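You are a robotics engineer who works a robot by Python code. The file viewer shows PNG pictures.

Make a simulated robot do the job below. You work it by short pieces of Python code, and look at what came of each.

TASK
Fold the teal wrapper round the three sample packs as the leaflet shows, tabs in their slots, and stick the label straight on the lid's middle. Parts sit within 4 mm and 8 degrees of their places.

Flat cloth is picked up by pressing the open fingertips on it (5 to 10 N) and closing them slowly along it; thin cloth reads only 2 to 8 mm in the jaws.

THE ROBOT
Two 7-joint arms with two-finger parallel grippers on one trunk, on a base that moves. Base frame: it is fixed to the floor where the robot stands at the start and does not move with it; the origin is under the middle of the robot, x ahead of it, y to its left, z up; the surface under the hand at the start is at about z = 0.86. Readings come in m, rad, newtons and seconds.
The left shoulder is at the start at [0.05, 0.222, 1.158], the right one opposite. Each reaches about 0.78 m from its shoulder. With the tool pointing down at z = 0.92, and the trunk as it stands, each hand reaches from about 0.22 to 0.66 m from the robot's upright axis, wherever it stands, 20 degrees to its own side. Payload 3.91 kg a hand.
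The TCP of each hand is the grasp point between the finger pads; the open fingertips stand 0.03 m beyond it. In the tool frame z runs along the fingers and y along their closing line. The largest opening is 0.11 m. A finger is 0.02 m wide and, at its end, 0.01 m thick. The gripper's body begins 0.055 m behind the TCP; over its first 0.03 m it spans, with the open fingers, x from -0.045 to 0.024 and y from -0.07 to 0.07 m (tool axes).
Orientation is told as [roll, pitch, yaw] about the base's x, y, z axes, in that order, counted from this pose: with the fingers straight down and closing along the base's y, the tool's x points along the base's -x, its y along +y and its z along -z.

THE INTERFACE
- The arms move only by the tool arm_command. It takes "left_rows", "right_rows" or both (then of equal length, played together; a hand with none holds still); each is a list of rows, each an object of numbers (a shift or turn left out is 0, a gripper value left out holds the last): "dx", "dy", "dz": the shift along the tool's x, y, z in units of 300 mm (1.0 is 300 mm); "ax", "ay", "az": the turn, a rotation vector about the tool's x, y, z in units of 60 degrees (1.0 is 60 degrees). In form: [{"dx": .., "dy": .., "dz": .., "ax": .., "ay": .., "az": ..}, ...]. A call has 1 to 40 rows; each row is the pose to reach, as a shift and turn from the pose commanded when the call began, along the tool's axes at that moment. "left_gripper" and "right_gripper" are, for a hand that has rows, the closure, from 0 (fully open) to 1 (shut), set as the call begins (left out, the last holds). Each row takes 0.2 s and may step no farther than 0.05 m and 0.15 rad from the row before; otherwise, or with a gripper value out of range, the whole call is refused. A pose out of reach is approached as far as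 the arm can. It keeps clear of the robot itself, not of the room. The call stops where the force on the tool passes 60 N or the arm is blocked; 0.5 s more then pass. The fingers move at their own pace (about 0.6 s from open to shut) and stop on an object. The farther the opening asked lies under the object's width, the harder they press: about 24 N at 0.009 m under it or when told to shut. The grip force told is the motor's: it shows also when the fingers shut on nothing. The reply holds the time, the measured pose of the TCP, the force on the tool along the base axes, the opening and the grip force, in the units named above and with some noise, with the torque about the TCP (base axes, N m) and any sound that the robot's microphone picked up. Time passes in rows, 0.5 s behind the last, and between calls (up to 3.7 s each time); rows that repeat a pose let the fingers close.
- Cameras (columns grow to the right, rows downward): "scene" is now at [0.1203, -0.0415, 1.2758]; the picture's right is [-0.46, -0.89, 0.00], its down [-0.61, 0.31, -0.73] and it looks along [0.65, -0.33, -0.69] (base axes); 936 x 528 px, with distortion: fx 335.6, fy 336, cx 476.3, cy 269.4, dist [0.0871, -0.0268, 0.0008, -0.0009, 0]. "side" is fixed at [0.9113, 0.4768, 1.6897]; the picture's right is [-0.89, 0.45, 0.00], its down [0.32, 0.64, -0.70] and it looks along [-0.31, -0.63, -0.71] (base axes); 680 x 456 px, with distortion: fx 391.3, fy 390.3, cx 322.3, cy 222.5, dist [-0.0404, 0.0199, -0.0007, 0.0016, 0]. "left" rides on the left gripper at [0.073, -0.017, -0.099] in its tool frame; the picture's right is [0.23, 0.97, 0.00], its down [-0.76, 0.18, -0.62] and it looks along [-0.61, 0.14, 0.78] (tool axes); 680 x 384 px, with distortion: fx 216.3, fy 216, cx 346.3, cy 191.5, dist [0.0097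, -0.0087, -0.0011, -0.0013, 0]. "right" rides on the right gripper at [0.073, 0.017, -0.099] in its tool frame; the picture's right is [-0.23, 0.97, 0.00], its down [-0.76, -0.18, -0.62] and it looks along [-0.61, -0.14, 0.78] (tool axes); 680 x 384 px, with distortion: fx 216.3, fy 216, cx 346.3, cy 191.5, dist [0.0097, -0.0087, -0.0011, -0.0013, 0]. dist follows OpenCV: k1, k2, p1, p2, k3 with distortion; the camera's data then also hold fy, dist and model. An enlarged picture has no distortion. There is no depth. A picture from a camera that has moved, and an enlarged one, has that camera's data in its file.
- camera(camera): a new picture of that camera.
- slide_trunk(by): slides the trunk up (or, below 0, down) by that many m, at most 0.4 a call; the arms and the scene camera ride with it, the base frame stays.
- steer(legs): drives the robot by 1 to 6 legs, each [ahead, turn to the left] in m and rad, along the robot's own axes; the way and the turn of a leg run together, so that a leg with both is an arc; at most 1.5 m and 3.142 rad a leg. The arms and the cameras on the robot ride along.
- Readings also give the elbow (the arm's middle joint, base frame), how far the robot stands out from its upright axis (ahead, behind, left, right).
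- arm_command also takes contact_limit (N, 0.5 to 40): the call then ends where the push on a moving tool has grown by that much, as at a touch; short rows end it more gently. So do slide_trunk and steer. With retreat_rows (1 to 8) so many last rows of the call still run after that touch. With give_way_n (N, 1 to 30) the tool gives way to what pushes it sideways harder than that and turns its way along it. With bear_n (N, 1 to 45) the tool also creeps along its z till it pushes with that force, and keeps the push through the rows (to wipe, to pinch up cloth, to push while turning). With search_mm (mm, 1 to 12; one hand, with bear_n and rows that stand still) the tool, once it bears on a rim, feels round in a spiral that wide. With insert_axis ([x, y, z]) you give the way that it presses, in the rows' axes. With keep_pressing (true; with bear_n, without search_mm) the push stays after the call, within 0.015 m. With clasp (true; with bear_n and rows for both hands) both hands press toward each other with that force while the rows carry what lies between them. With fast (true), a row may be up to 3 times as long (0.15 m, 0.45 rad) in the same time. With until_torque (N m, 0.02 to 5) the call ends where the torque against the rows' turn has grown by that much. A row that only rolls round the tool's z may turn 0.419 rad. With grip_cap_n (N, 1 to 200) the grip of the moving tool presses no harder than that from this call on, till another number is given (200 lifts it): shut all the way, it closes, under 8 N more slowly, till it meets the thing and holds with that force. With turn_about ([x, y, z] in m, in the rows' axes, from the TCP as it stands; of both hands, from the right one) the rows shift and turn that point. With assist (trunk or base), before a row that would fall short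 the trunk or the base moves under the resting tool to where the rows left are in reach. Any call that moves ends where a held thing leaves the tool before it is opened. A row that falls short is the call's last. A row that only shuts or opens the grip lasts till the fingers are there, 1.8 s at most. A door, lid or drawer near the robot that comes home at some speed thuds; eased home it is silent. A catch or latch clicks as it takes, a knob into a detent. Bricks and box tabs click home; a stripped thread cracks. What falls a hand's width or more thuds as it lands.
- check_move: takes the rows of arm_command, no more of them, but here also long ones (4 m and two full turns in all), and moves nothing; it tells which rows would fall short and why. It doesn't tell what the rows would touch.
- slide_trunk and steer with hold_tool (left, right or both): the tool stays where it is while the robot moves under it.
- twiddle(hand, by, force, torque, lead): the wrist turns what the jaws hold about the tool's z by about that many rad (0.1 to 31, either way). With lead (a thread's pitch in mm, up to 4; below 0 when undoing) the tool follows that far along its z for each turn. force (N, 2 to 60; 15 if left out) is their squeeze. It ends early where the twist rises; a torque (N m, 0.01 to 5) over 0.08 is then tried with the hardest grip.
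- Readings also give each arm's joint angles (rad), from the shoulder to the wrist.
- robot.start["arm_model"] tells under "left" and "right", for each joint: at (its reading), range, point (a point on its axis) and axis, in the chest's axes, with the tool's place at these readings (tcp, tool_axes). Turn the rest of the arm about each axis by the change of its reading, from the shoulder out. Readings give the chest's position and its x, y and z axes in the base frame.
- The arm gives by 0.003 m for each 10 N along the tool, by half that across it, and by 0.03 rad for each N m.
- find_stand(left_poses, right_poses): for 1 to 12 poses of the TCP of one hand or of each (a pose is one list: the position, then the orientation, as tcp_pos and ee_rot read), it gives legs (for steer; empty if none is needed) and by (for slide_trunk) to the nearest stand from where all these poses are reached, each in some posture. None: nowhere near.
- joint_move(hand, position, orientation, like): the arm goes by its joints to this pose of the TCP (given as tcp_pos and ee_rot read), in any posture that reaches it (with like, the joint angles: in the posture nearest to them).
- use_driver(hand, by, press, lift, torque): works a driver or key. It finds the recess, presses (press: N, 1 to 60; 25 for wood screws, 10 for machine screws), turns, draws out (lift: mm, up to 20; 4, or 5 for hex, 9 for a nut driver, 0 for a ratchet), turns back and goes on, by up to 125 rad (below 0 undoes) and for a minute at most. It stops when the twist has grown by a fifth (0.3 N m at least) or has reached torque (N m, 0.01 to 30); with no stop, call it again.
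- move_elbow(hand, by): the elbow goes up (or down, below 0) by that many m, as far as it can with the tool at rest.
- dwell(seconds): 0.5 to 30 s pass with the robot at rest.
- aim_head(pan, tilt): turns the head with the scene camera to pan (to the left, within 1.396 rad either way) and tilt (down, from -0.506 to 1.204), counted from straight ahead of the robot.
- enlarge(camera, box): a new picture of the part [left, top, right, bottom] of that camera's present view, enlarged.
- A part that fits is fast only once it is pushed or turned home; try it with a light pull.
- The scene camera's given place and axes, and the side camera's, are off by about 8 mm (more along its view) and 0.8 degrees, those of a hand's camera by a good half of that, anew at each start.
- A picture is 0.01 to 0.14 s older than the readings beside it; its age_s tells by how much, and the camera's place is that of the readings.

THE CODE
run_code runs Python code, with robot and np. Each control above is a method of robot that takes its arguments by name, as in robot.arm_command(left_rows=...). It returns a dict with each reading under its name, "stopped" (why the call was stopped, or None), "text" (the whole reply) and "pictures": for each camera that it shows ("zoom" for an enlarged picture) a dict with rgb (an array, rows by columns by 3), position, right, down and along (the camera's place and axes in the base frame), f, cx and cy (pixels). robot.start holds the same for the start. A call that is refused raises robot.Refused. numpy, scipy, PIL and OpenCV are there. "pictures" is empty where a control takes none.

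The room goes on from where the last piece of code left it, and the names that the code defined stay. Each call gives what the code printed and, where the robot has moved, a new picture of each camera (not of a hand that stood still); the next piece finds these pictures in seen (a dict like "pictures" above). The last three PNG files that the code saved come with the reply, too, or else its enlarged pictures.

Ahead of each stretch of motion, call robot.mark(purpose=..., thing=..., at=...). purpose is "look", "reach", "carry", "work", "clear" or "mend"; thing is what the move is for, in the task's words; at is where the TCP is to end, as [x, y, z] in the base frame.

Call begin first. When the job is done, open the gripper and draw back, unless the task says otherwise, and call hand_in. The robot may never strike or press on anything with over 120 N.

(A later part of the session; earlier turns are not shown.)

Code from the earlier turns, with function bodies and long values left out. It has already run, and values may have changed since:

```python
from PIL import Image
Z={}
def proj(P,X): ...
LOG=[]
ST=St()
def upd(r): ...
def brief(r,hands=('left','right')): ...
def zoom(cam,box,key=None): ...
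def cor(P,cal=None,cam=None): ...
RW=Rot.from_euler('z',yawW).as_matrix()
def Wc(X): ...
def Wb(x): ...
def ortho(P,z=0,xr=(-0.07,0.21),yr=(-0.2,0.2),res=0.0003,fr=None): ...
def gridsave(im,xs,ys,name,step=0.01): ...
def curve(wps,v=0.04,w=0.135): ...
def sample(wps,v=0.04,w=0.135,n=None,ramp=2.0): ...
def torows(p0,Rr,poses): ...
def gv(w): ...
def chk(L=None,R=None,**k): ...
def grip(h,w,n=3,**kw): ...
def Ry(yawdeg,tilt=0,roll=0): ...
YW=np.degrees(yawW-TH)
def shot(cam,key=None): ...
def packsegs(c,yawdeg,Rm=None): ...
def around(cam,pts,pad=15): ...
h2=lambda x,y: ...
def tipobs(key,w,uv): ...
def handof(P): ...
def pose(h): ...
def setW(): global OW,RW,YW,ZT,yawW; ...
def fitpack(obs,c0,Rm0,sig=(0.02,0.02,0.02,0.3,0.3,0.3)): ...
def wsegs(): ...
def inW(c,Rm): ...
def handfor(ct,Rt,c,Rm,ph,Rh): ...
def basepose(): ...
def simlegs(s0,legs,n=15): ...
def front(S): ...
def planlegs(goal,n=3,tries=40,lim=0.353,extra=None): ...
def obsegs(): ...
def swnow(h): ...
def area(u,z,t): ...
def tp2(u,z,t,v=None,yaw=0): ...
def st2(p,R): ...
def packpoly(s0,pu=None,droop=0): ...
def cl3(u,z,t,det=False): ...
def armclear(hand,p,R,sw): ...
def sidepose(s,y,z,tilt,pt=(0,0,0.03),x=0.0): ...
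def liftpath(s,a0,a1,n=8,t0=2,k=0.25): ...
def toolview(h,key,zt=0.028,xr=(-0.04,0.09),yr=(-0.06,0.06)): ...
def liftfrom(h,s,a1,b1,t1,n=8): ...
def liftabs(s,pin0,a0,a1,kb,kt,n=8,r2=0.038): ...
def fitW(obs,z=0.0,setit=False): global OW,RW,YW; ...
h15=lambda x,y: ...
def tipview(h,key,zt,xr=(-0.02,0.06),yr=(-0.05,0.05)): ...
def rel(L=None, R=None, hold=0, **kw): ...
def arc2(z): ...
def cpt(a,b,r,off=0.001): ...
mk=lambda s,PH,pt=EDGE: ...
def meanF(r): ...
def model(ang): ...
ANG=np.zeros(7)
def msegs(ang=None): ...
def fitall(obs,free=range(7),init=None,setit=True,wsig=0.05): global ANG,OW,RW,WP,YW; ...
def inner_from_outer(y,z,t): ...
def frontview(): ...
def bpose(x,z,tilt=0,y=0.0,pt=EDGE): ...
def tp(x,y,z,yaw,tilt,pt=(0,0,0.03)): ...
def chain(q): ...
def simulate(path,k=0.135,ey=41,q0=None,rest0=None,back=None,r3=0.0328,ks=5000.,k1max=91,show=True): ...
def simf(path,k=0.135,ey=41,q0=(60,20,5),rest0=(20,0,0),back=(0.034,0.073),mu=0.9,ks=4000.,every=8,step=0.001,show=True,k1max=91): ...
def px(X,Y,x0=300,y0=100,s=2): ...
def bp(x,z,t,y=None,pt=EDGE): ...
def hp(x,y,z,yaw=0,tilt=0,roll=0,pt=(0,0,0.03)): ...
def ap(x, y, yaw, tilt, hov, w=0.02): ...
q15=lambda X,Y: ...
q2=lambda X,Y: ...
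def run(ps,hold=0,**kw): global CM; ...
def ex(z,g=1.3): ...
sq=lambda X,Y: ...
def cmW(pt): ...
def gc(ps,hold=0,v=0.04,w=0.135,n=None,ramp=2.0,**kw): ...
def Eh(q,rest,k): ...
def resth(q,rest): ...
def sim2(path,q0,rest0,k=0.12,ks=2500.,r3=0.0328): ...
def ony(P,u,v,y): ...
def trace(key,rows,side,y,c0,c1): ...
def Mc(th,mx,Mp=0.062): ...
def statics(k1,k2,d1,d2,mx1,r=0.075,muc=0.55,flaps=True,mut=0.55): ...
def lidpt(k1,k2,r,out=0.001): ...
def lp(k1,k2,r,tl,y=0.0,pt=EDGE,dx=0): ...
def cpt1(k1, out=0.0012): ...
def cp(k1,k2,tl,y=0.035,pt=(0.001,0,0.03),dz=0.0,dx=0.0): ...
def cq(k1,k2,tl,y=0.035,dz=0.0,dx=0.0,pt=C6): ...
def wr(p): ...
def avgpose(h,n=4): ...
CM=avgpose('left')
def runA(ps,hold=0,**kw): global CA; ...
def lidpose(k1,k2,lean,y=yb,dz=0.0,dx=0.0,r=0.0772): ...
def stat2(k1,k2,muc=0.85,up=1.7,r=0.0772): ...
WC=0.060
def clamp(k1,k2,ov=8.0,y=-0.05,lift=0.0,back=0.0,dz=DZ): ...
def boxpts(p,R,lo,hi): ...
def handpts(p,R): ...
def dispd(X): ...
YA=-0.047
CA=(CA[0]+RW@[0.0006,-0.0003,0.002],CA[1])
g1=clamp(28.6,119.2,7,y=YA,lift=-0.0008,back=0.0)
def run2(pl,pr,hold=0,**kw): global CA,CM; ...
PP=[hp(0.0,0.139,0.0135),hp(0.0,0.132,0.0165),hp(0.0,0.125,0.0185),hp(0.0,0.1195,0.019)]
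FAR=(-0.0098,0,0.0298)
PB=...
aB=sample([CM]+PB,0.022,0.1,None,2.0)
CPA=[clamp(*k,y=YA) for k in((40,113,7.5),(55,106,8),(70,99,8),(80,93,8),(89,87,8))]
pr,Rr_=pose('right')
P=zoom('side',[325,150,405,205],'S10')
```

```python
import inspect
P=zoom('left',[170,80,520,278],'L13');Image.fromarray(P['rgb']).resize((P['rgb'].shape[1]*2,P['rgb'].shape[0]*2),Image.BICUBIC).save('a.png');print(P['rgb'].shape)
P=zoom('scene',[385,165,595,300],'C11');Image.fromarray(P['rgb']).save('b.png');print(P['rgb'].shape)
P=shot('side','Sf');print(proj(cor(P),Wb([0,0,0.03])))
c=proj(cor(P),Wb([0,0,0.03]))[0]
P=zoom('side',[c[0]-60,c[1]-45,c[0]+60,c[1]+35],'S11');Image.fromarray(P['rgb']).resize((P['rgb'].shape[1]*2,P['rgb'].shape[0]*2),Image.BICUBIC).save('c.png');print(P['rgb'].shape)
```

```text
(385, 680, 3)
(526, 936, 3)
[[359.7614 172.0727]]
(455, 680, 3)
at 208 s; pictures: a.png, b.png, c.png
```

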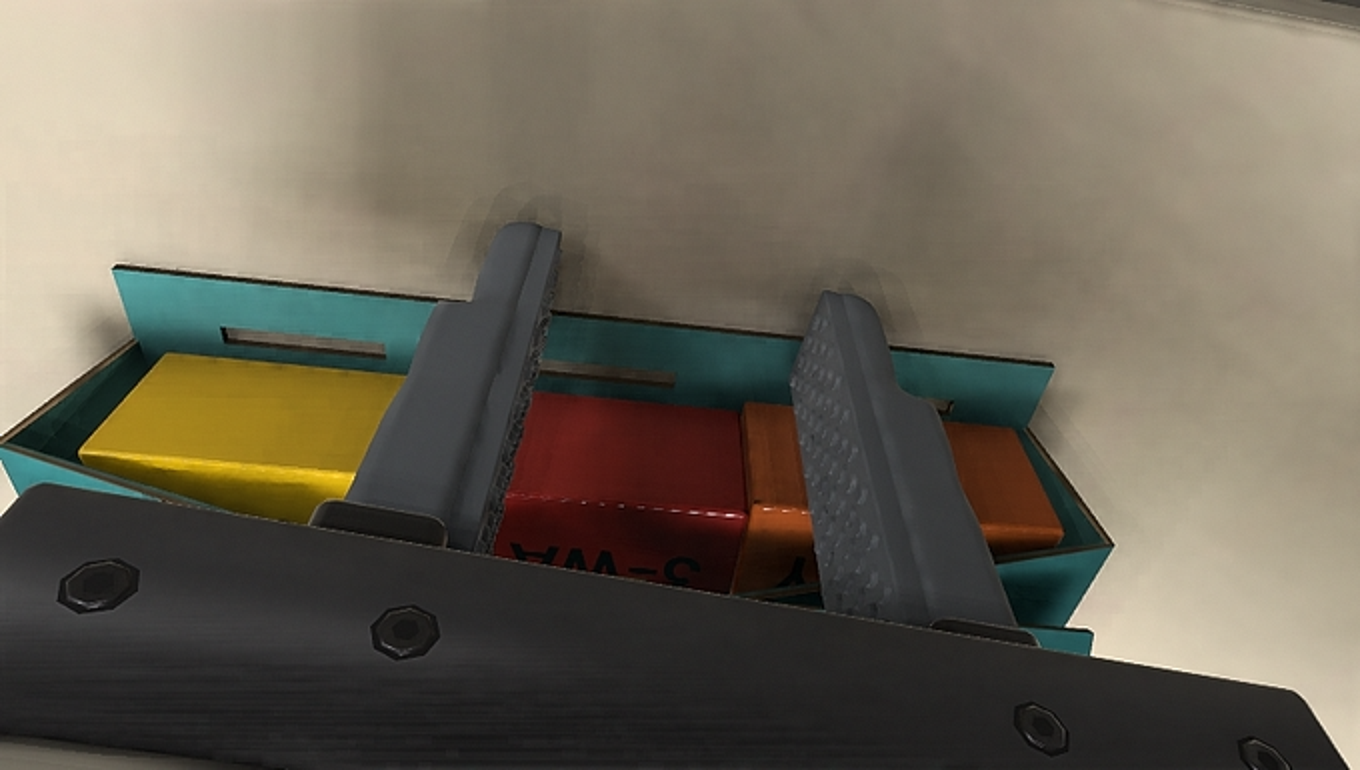

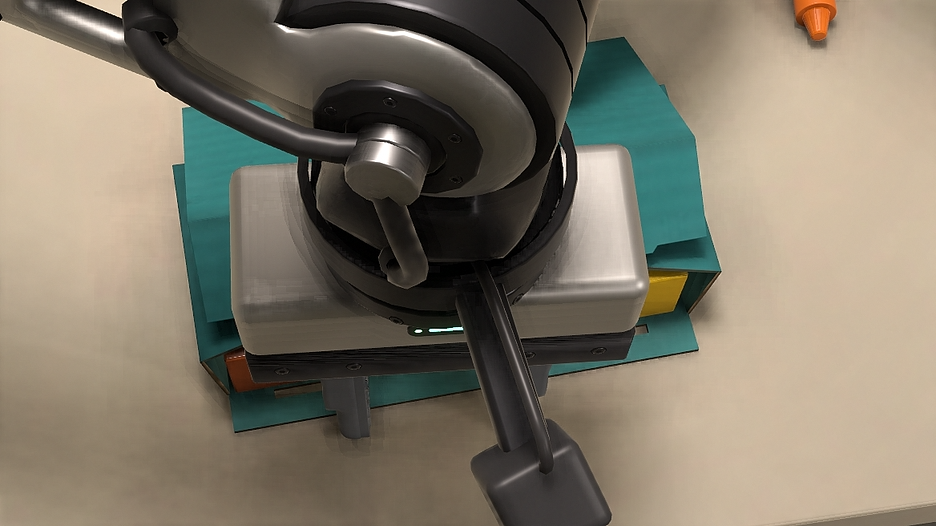

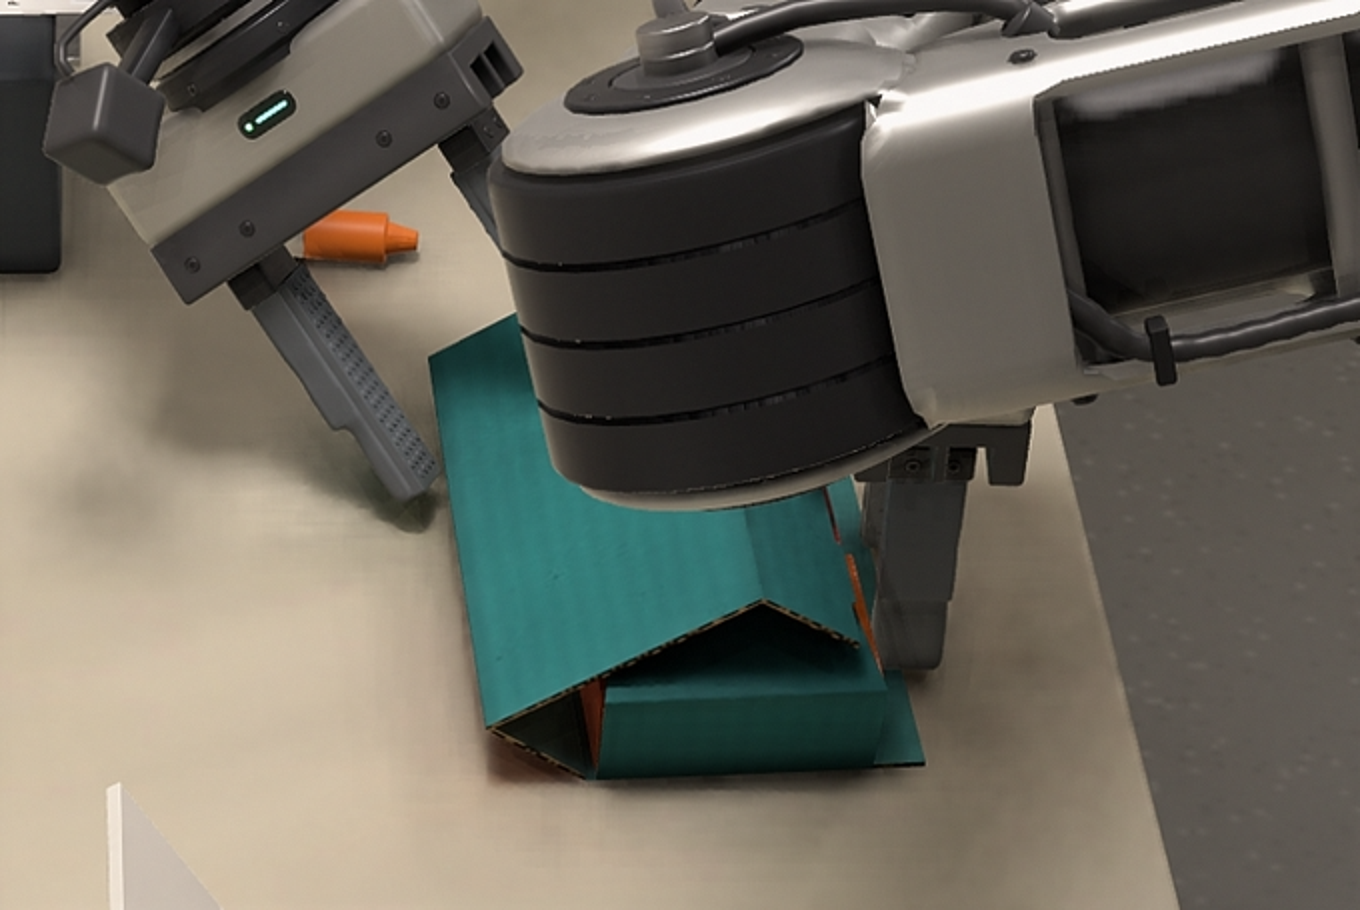

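```python
h2x=lambda u,v:((u+0.5)/2-0.5,(v+0.5)/2-0.5)
obs={'L13':{'frontR':h2x(114,267),'frontL':h2x(1054,366),'cRfo':h2x(-1,444),'cLfo':h2x(1113,545)},
'C11':{'frontL':(235,431),'frontR':(697,350),'cRfo':(721,270),'k1Ro':(625,37),'k1Lo':(183,108),'k3Lo':(207,321),'k3Ro':(708,236),'k2Ro':(697,137),'cLfo':(200,361)},
'S11':{'k1Lo':h2x(487,727),'k2Lo':h2x(763,600),'k3Lo':h2x(860,645),'frontL':h2x(925,765),'k1Ro':h2x(428,357)}}
fitall(obs,free=[0,2,4,5,6],setit=False)
fitall({'L13':obs['L13']},free=[0,2],setit=False)
fitall({'C11':obs['C11']},free=[0,2,4,5,6],setit=False)
fitall({'S11':obs['S11']},free=[4,5,6],setit=False)
```

```text
shift [-38.9 -26.8] yaw 10.17 ang [ 82.2  86.5  83.7  91.7  35.7 114.6  62.7] res [-3.5, 0.1, -0.9, 1.2, -2.6, 0.3, -0.5, 0.9, -1.6, -0.1, 1.9, -0.7, -2.7, 2.1, -0.7, -1.1, -0.9, -1.5, -0.9, -0.5, -1.1, -0.5, -1.1, 0.7, -0.4, 0.3, -0.7, 1.3, 1.8, -1.0, 1.0, -0.0, 1.5, -0.5, 0.7, 0.5]
shift [-39.3 -25.9] yaw 10.28 ang [ 83.7  86.5  83.7  91.7  27.9 121.1  60.7] res [-1.3, 0.1, 1.5, 0.4, -0.1, 0.4, 0.0, 0.3]
shift [-38.9 -26.9] yaw 10.22 ang [ 82.3  86.5  82.1  91.7  37.  113.2  62.9] res [-1.1, 0.1, 2.3, -0.8, 0.2, 1.7, -0.1, -1.2, -0.9, -1.2, -0.5, 0.1, -0.0, -0.5, -0.0, 0.5, 0.1, 0.6]
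shift [-38.2 -26.5] yaw 10.1 ang [ 85.2  86.5  79.4  91.7  36.5 114.   62.8] res [-1.6, 0.9, 1.1, -1.0, 0.2, 0.2, 0.1, -0.1, 0.2, 0.0]
at 208 s; pictures: none, as the robot has not moved
```

```python
fitall(obs,free=[0,2,4,5,6])
def fingers(h,w,C_=None):
    p,R=C_ if C_ is not None else pose(h)
    for s in(1,-1):
        print(h,'finger',s,[(Wc(p+R@np.array([x,s*y,0.03]))*1e3).round(1).tolist() for x in(-0.01,0.01) for y in(w/2,w/2+0.01)])
fingers('left',0.045,CM);fingers('left',0.045);fingers('right',0.06,CA);fingers('right',0.06)
print(chain(np.radians(ANG[4:]))*1e3)
print(YW,ST.r['left_ee_rot'],ST.r['right_ee_rot'],ST.r['left_wrist_force'],ST.r['right_wrist_force'])
for k in ('L13',):
    P=Z[k];im,xs,ys=ortho(P,z=0,xr=(-0.09,-0.02),yr=(-0.1,0.1),res=0.00016);gridsave(im,xs,ys,'o.png',0.005)
P=zoom('right',[200,20,520,200],'R11');Image.fromarray(P['rgb']).resize((P['rgb'].shape[1]*2,P['rgb'].shape[0]*2),Image.BICUBIC).save('a.png')
```

```text
shift [-38.9 -26.8] yaw 10.17 ang [ 82.2  86.5  83.7  91.7  35.7 114.6  62.7] res [-3.5, 0.1, -0.9, 1.2, -2.6, 0.3, -0.5, 0.9, -1.6, -0.1, 1.9, -0.7, -2.7, 2.1, -0.7, -1.1, -0.9, -1.5, -0.9, -0.5, -1.1, -0.5, -1.1, 0.7, -0.4, 0.3, -0.7, 1.3, 1.8, -1.0, 1.0, -0.0, 1.5, -0.5, 0.7, 0.5]
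left finger 1 [[-46.3, 36.3, 0.1], [-45.2, 46.2, 0.1], [-66.2, 38.5, 0.3], [-65.1, 48.5, 0.3]]
left finger -1 [[-51.4, -8.5, 0.1], [-52.6, -18.4, 0.1], [-71.3, -6.2, 0.3], [-72.4, -16.1, 0.3]]
left finger 1 [[-47.5, 36.2, 1.9], [-46.4, 46.1, 1.9], [-67.4, 38.5, 2.2], [-66.2, 48.4, 2.2]]
left finger -1 [[-52.7, -8.5, 1.9], [-53.8, -18.5, 1.9], [-72.5, -6.2, 2.2], [-73.7, -16.2, 2.2]]
right finger 1 [[70.9, -44.0, 11.1], [78.7, -44.9, 4.7], [77.8, -26.3, 17.1], [85.5, -27.1, 10.8]]
right finger -1 [[24.7, -39.0, 49.0], [17.0, -38.2, 55.3], [31.6, -21.3, 55.0], [23.9, -20.4, 61.4]]
right finger 1 [[71.7, -43.2, 10.1], [79.4, -44.0, 3.7], [78.7, -25.4, 16.1], [86.4, -26.2, 9.7]]
right finger -1 [[25.8, -38.0, 48.3], [18.1, -37.1, 54.7], [32.7, -20.2, 54.3], [25.0, -19.4, 60.6]]
[[ 42.6     -1.    ]
 [ 71.3464  19.6593]
 [ -2.9238  62.0172]
 [-30.426   44.1434]]
2.0673307919853254 [0.0, 0.014, -0.514] [-0.729, 0.306, -2.343] [-0.7, 1.1, 3.1] [0.5, -0.9, 1.5]
at 208 s; pictures: o.png, a.png
```

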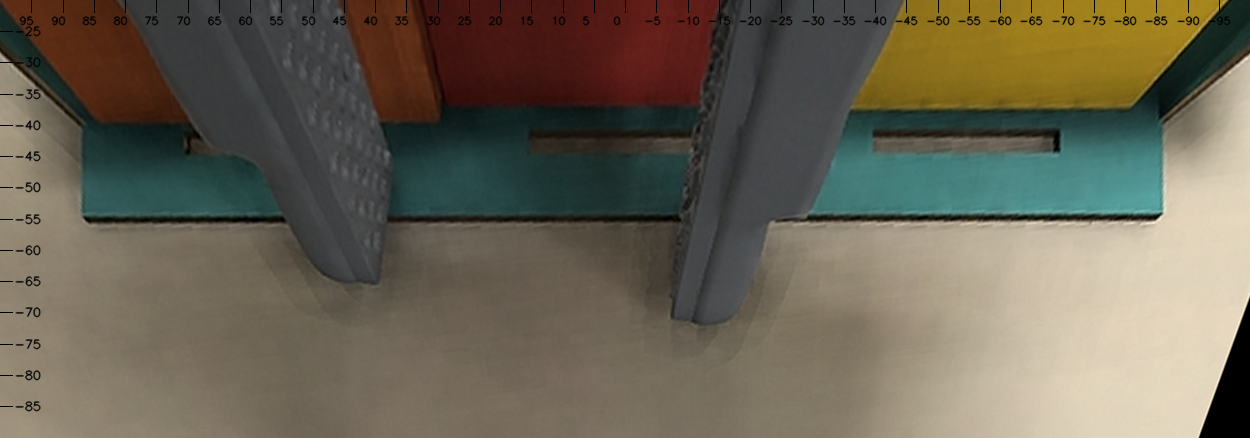

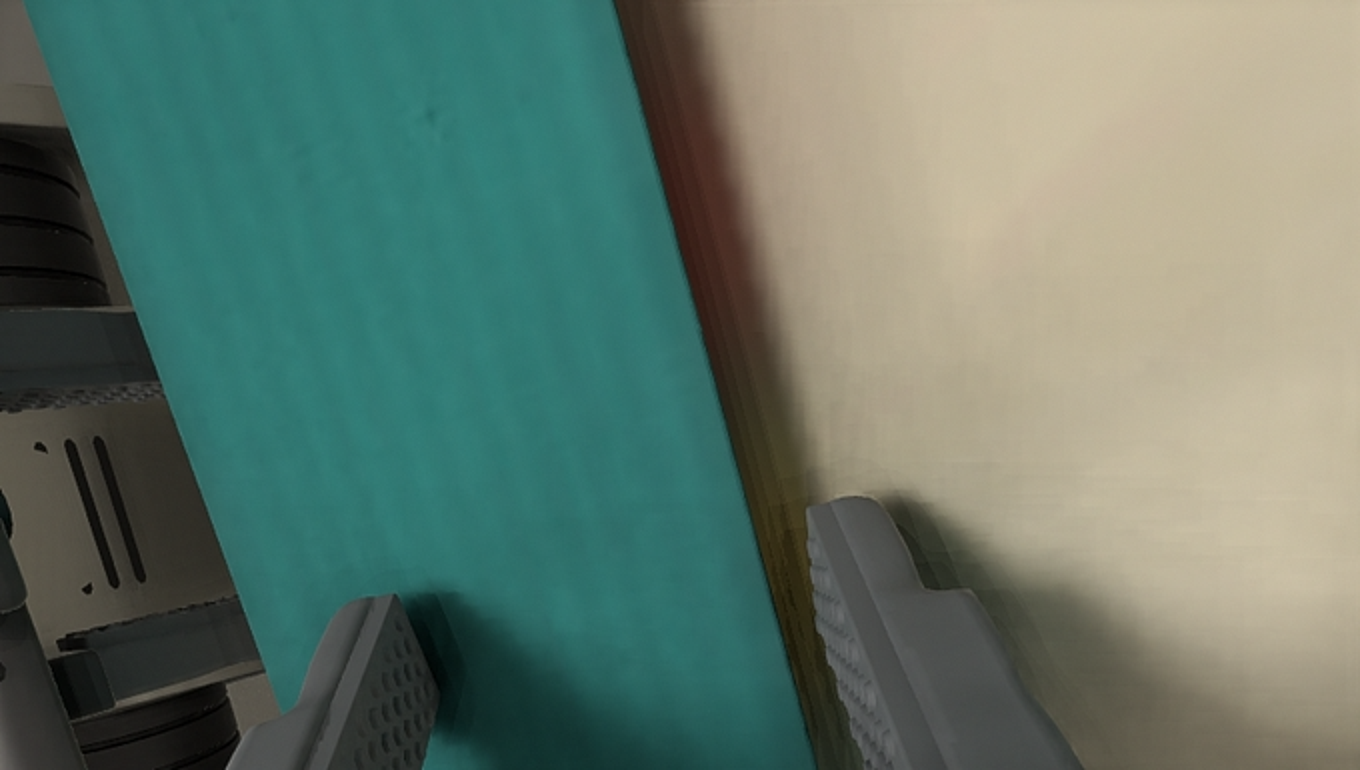

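```python
print(CPA,YA)
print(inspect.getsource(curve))
YA=-0.039
for yB in(-0.004,0,0.004):
    w1=(CM[0]+np.array([0,0,0.0045]),CM[1]);w2=hp(-0.0558,yB,0.0042,0,-0.5,0,FAR);w3=hp(-0.0558,yB,0.0005,0,-0.5,0,FAR)
    pl=sample([CM,w1,w2,w3],v=0.008,w=0.05)
    pa=sample([CA]+[clamp(*c,y=YA) for c in [(38,114,7.5)]+CPA[1:]],v=0.008,w=0.06)
    n=len(pl)+len(pa)
    t=robot.check_move(left_rows=torows(*CM,pl+[pl[-1]]*len(pa)),right_rows=torows(*CA,[CA]*len(pl)+pa))['text'];print(yB,len(pl),len(pa),t)
for c in [(36,114.6,7.5),(38,114,7.5)]+CPA[1:]:
    print(c);fingers('right',0.06,clamp(*c,y=YA))
```

```text
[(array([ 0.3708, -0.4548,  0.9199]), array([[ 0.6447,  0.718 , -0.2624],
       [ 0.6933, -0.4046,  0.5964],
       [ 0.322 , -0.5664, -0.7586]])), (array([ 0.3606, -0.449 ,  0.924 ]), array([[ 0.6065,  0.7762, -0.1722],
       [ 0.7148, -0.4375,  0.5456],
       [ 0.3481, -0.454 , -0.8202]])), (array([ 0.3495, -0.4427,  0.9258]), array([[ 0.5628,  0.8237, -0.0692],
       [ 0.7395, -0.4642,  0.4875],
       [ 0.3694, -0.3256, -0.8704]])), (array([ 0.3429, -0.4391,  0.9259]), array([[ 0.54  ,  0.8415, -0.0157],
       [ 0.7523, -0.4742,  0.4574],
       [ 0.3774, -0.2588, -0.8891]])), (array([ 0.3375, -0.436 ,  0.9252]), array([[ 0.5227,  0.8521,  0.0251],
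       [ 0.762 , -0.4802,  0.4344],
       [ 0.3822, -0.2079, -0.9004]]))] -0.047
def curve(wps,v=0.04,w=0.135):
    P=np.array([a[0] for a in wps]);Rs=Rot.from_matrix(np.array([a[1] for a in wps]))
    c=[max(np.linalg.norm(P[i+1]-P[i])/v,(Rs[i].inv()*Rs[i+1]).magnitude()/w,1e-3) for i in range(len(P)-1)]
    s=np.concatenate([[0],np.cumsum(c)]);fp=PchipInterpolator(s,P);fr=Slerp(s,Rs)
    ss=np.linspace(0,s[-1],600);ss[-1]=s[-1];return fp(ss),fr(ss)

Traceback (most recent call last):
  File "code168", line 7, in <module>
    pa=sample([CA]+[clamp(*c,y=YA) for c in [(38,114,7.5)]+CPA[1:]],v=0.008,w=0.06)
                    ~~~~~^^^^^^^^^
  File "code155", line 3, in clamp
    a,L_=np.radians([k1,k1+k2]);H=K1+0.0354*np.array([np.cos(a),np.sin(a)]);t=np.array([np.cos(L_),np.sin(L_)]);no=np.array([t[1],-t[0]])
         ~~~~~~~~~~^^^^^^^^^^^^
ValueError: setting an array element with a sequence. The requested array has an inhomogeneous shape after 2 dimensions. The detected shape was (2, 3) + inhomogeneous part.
at 208 s; pictures: none, as the robot has not moved
```

```python
KA=[(38,114,7.5),(55,106,8),(70,99,8),(80,93,8),(89,87,8)]
for yB in(-0.004,0,0.004):
    w1=(CM[0]+np.array([0,0,0.0045]),CM[1]);w2=hp(-0.0558,yB,0.0042,0,-0.5,0,FAR);w3=hp(-0.0558,yB,0.0005,0,-0.5,0,FAR)
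    pl=sample([CM,w1,w2,w3],v=0.008,w=0.05)
    pa=sample([CA]+[clamp(*c,y=YA) for c in KA],v=0.008,w=0.06)
    t=robot.check_move(left_rows=torows(*CM,pl+[pl[-1]]*len(pa)),right_rows=torows(*CA,[CA]*len(pl)+pa))['text'];print(yB,len(pl),len(pa),t)
for c in [(36,114.6,7.5)]+KA:
    print(c);fingers('right',0.06,clamp(*c,y=YA))
```

```text
-0.004 6 11 every row is in reach
0 6 11 every row is in reach
0.004 6 11 every row is in reach
(36, 114.6, 7.5)
right finger 1 [[67.6, -39.3, 15.0], [75.6, -39.3, 9.0], [72.3, -20.9, 21.2], [80.3, -20.9, 15.2]]
right finger -1 [[19.6, -39.3, 51.0], [11.6, -39.3, 57.0], [24.3, -20.9, 57.3], [16.3, -20.9, 63.3]]
(38, 114, 7.5)
right finger 1 [[67.0, -39.3, 15.9], [75.1, -39.3, 10.1], [71.5, -20.9, 22.2], [79.7, -20.9, 16.4]]
right finger -1 [[18.2, -39.3, 50.7], [10.0, -39.3, 56.5], [22.7, -20.9, 57.1], [14.6, -20.9, 62.9]]
(55, 106, 8)
right finger 1 [[60.2, -39.3, 22.2], [69.1, -39.3, 17.6], [63.7, -20.9, 29.1], [72.6, -20.9, 24.6]]
right finger -1 [[6.7, -39.3, 49.4], [-2.2, -39.3, 54.0], [10.3, -20.9, 56.4], [1.4, -20.9, 60.9]]
(70, 99, 8)
right finger 1 [[53.1, -39.3, 26.1], [62.5, -39.3, 22.9], [55.6, -20.9, 33.5], [65.1, -20.9, 30.3]]
right finger -1 [[-3.7, -39.3, 45.7], [-13.1, -39.3, 48.9], [-1.1, -20.9, 53.1], [-10.6, -20.9, 56.3]]
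(80, 93, 8)
right finger 1 [[48.3, -39.3, 27.6], [58.0, -39.3, 25.0], [50.3, -20.9, 35.1], [60.0, -20.9, 32.5]]
right finger -1 [[-9.6, -39.3, 43.1], [-19.3, -39.3, 45.7], [-7.6, -20.9, 50.6], [-17.3, -20.9, 53.2]]
(89, 87, 8)
right finger 1 [[44.0, -39.3, 28.0], [53.8, -39.3, 25.9], [45.6, -20.9, 35.7], [55.4, -20.9, 33.6]]
right finger -1 [[-14.7, -39.3, 40.5], [-24.5, -39.3, 42.6], [-13.1, -20.9, 48.1], [-22.8, -20.9, 50.2]]
at 208 s; pictures: scene, side
```

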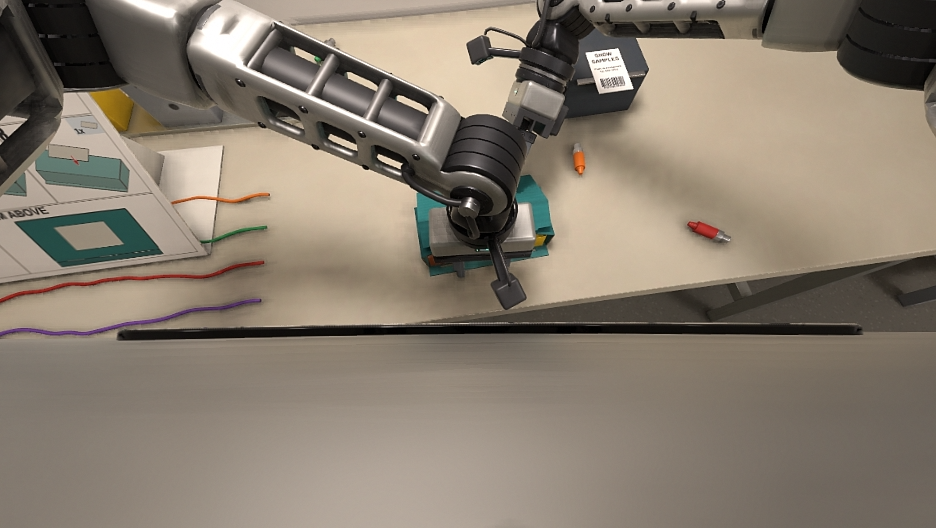

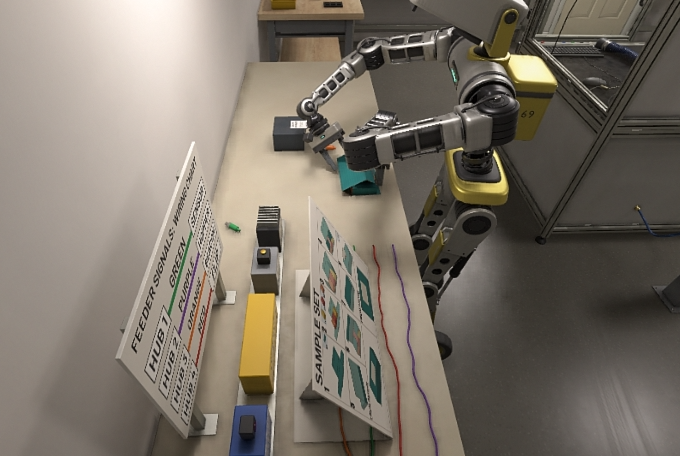

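```python
yB=-0.003
w1=(CM[0]+np.array([0,0,0.0050]),CM[1]);w2=hp(-0.0562,yB,0.0048,0,-0.5,0,FAR);w3=hp(-0.0558,yB,0.0002,0,-0.5,0,FAR)
pl=sample([CM,w1,w2,w3],v=0.004,w=0.05,ramp=1.0)
print([ (Wc(p+R@np.array(FAR))*1e3).round(1).tolist() for p,R in pl])
robot.mark(purpose='mend',thing='front lip of the teal wrapper',at=[float(x) for x in w3[0]])
r=run(pl,hold=2)
fingers('left',0.045)
P=zoom('left',[170,80,520,278],'L14');im,xs,ys=ortho(P,z=0,xr=(-0.09,-0.02),yr=(-0.1,0.1),res=0.00016);gridsave(im,xs,ys,'o.png',0.005)
```

```text
[[-49.1, 13.9, 2.2], [-49.2, 13.8, 5.3], [-50.5, 10.6, 5.3], [-51.9, 7.3, 5.2], [-53.3, 4.0, 5.2], [-54.7, 0.7, 5.1], [-56.0, -2.5, 4.9], [-56.0, -3.1, 2.0], [-55.8, -3.0, 0.2]]
t 209.9 stopped: None
left T [ 0.4025 -0.2154  0.8922] rot [0.003, 0.011, -0.399] F [-0.3, 0.6, 0.2] M [-0.03, 0.0, 0.02] w 0.0453 gf 0.0 elb [0.5084 0.0447 1.1544]
  > left joints allow a turn about the tool's z of: [1.92, -4.538]
  > stops so far: 1
{'left': array([-0.02,  0.11,  0.2 ]), 'right': array([-0.33, -0.44,  2.41])}
L,R finger [array([-75.7,  20.6,   2.6]), array([-75.7, -30.4,   2.4])] cmd-meas [ 0.2  2.  -1.8]
left finger 1 [[-55.9, 17.6, 1.8], [-55.9, 27.6, 1.8], [-75.9, 17.6, 2.1], [-75.9, 27.6, 2.1]]
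left finger -1 [[-55.9, -27.4, 1.7], [-55.9, -37.4, 1.7], [-75.9, -27.4, 1.9], [-75.9, -37.4, 1.9]]
at 210 s; pictures: scene, left, side, o.png
```

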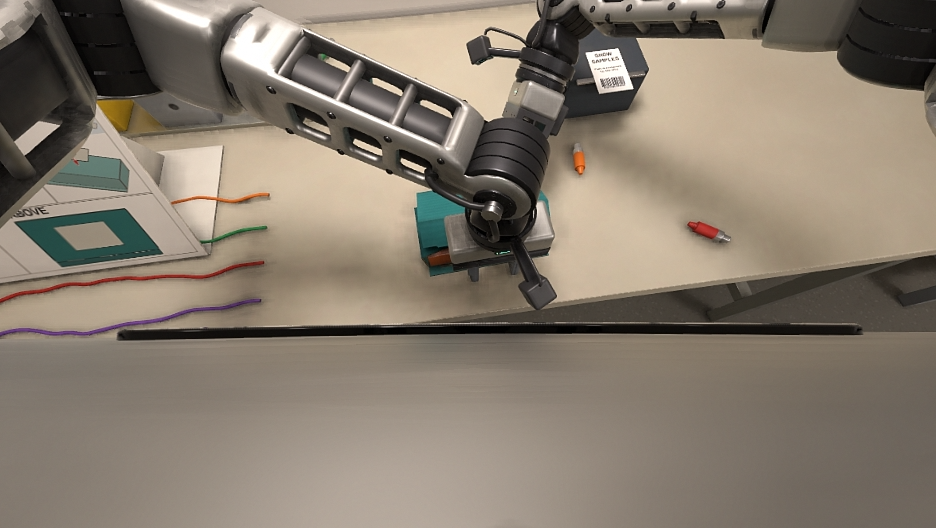

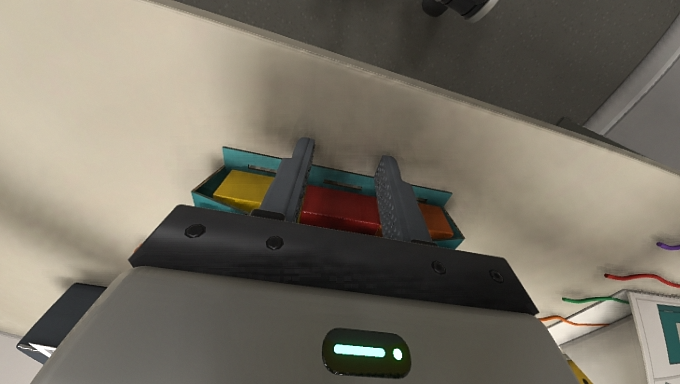

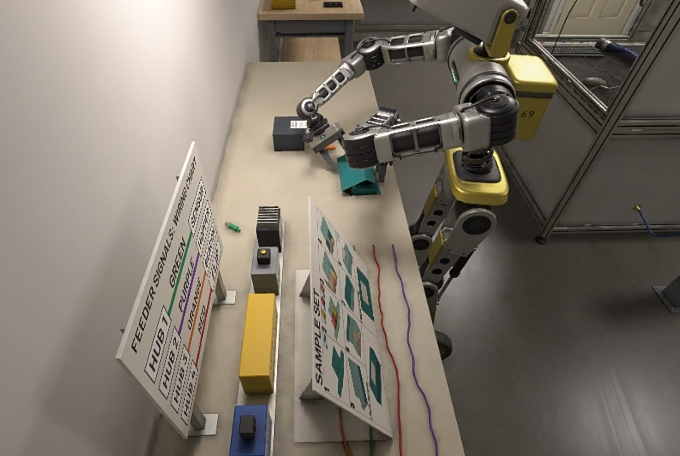

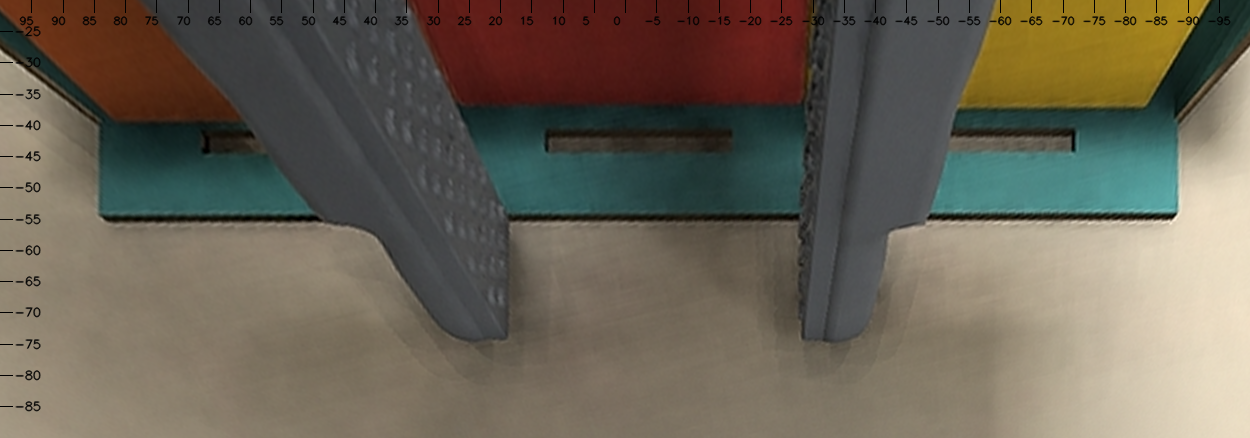

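```python
P=zoom('left',[280,125,410,198],'L15');Image.fromarray(P['rgb']).resize((P['rgb'].shape[1]*2,P['rgb'].shape[0]*2),Image.BICUBIC).save('a.png')
im,xs,ys=ortho(P,z=0,xr=(-0.08,-0.035),yr=(-0.05,0.04),res=0.00008);gridsave(im,xs,ys,'o.png',0.005)
c=proj(cor(Z['Sf']),Wb([-0.055,0.02,0.0]))[0]
P=zoom('side',[c[0]-30,c[1]-22,c[0]+30,c[1]+18],'S12');Image.fromarray(P['rgb']).resize((P['rgb'].shape[1]*2,P['rgb'].shape[0]*2),Image.BICUBIC).save('c.png')
for i in range(3): fingers('left',0.045)
```

```text
left finger 1 [[-55.9, 17.6, 1.8], [-55.9, 27.6, 1.8], [-75.9, 17.6, 2.1], [-75.9, 27.6, 2.1]]
left finger -1 [[-55.9, -27.4, 1.7], [-55.9, -37.4, 1.7], [-75.9, -27.4, 1.9], [-75.9, -37.4, 1.9]]
left finger 1 [[-55.9, 17.6, 1.8], [-55.9, 27.6, 1.8], [-75.9, 17.6, 2.1], [-75.9, 27.6, 2.1]]
left finger -1 [[-55.9, -27.4, 1.7], [-55.9, -37.4, 1.7], [-75.9, -27.4, 1.9], [-75.9, -37.4, 1.9]]
left finger 1 [[-55.9, 17.6, 1.8], [-55.9, 27.6, 1.8], [-75.9, 17.6, 2.1], [-75.9, 27.6, 2.1]]
left finger -1 [[-55.9, -27.4, 1.7], [-55.9, -37.4, 1.7], [-75.9, -27.4, 1.9], [-75.9, -37.4, 1.9]]
at 210 s; pictures: a.png, o.png, c.png
```

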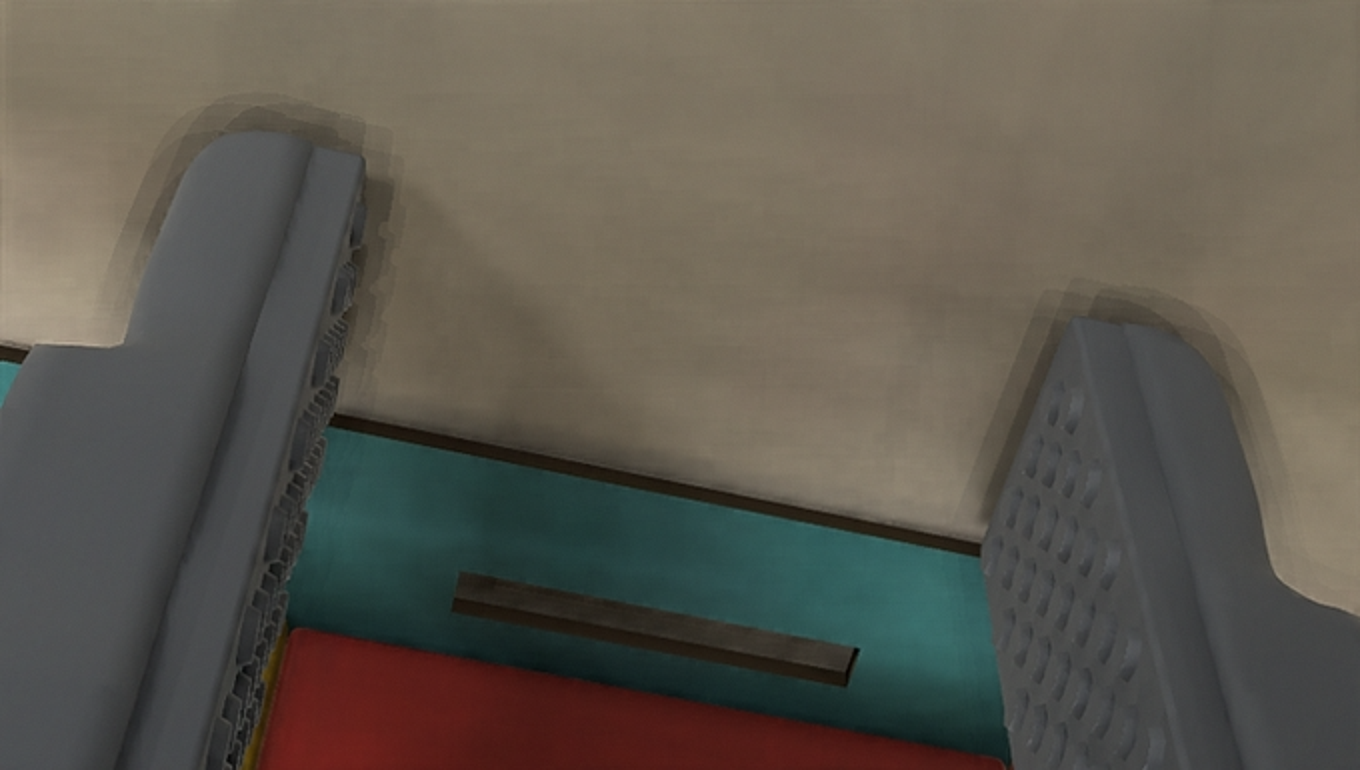

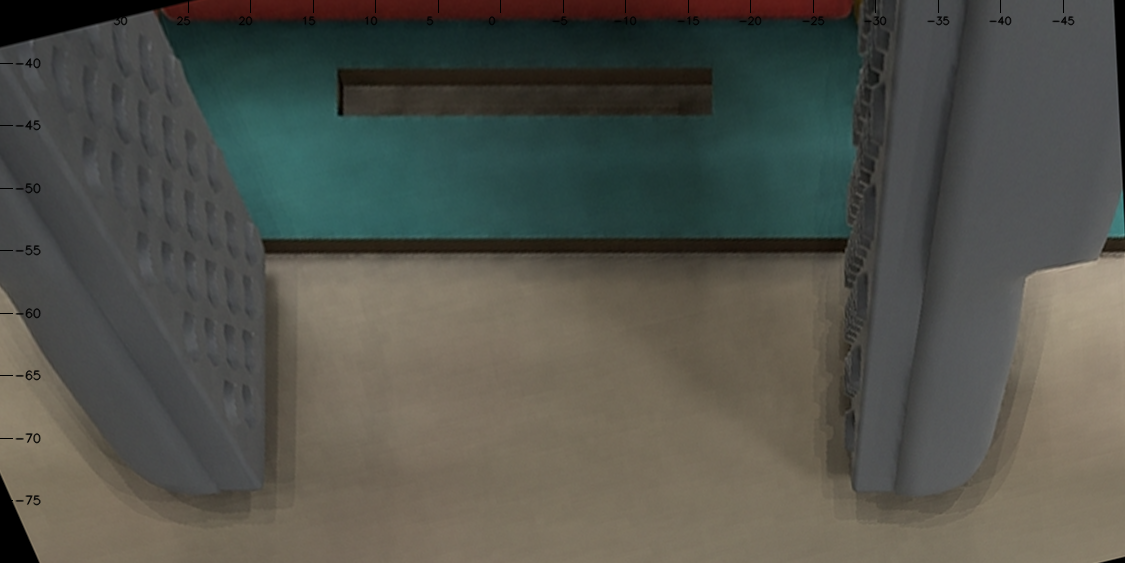

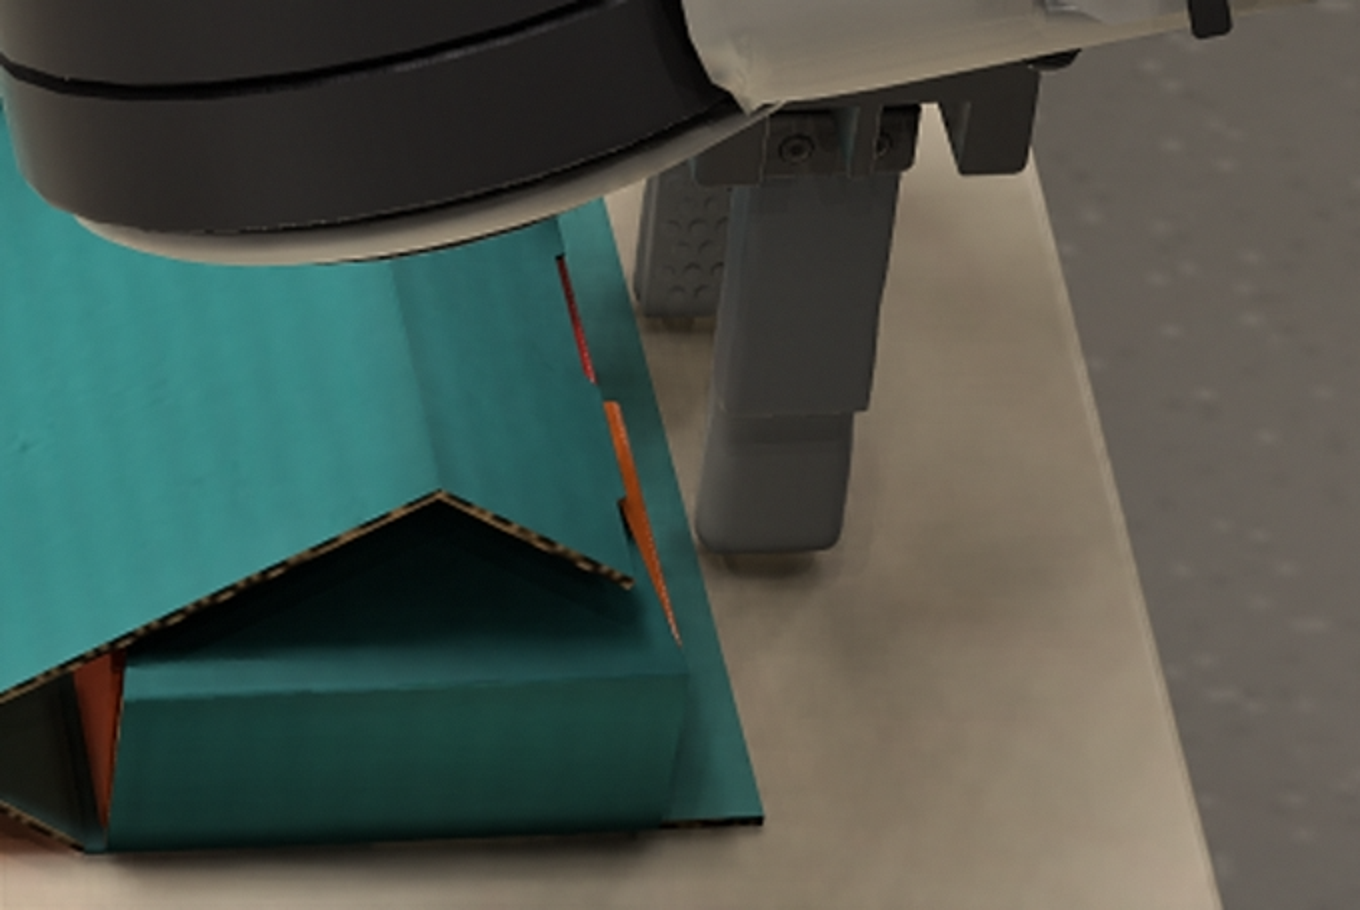

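```python
w4=hp(-0.0567,yB,-0.0005,0,-0.5,0,FAR)
r=run([w4],hold=5,bear_n=2.5)
fingers('left',0.045)
P=zoom('left',[170,80,520,278],'L16');im,xs,ys=ortho(P,z=0,xr=(-0.09,-0.02),yr=(-0.1,0.1),res=0.00016);gridsave(im,xs,ys,'o.png',0.005)
P=zoom('side',[c[0]-30,c[1]-22,c[0]+30,c[1]+18],'S12');Image.fromarray(P['rgb']).resize((P['rgb'].shape[1]*2,P['rgb'].shape[0]*2),Image.BICUBIC).save('c.png')
```

```text
t 211.3 stopped: None
left T [ 0.401  -0.2154  0.8901] rot [0.0, 0.009, -0.397] F [0.6, 0.3, 3.7] M [0.1, -0.04, -0.02] w 0.0453 gf 0.7 elb [0.5056 0.0424 1.1548]
  > left joints allow a turn about the tool's z of: [1.92, -4.538]
  > stops so far: 1
{'left': array([0.32, 0.97, 2.06]), 'right': array([ 0.17, -0.32,  1.42])}
L,R finger [array([-76.6,  22.8,   0. ]), array([-76.6, -28.2,  -0. ])] cmd-meas [ 0.3 -0.3 -0. ]
left finger 1 [[-56.8, 19.9, -0.6], [-56.9, 29.9, -0.6], [-76.8, 19.8, -0.5], [-76.9, 29.8, -0.5]]
left finger -1 [[-56.8, -25.1, -0.7], [-56.7, -35.1, -0.7], [-76.8, -25.2, -0.5], [-76.7, -35.2, -0.5]]
at 211 s; pictures: scene, side, o.png, c.png
```

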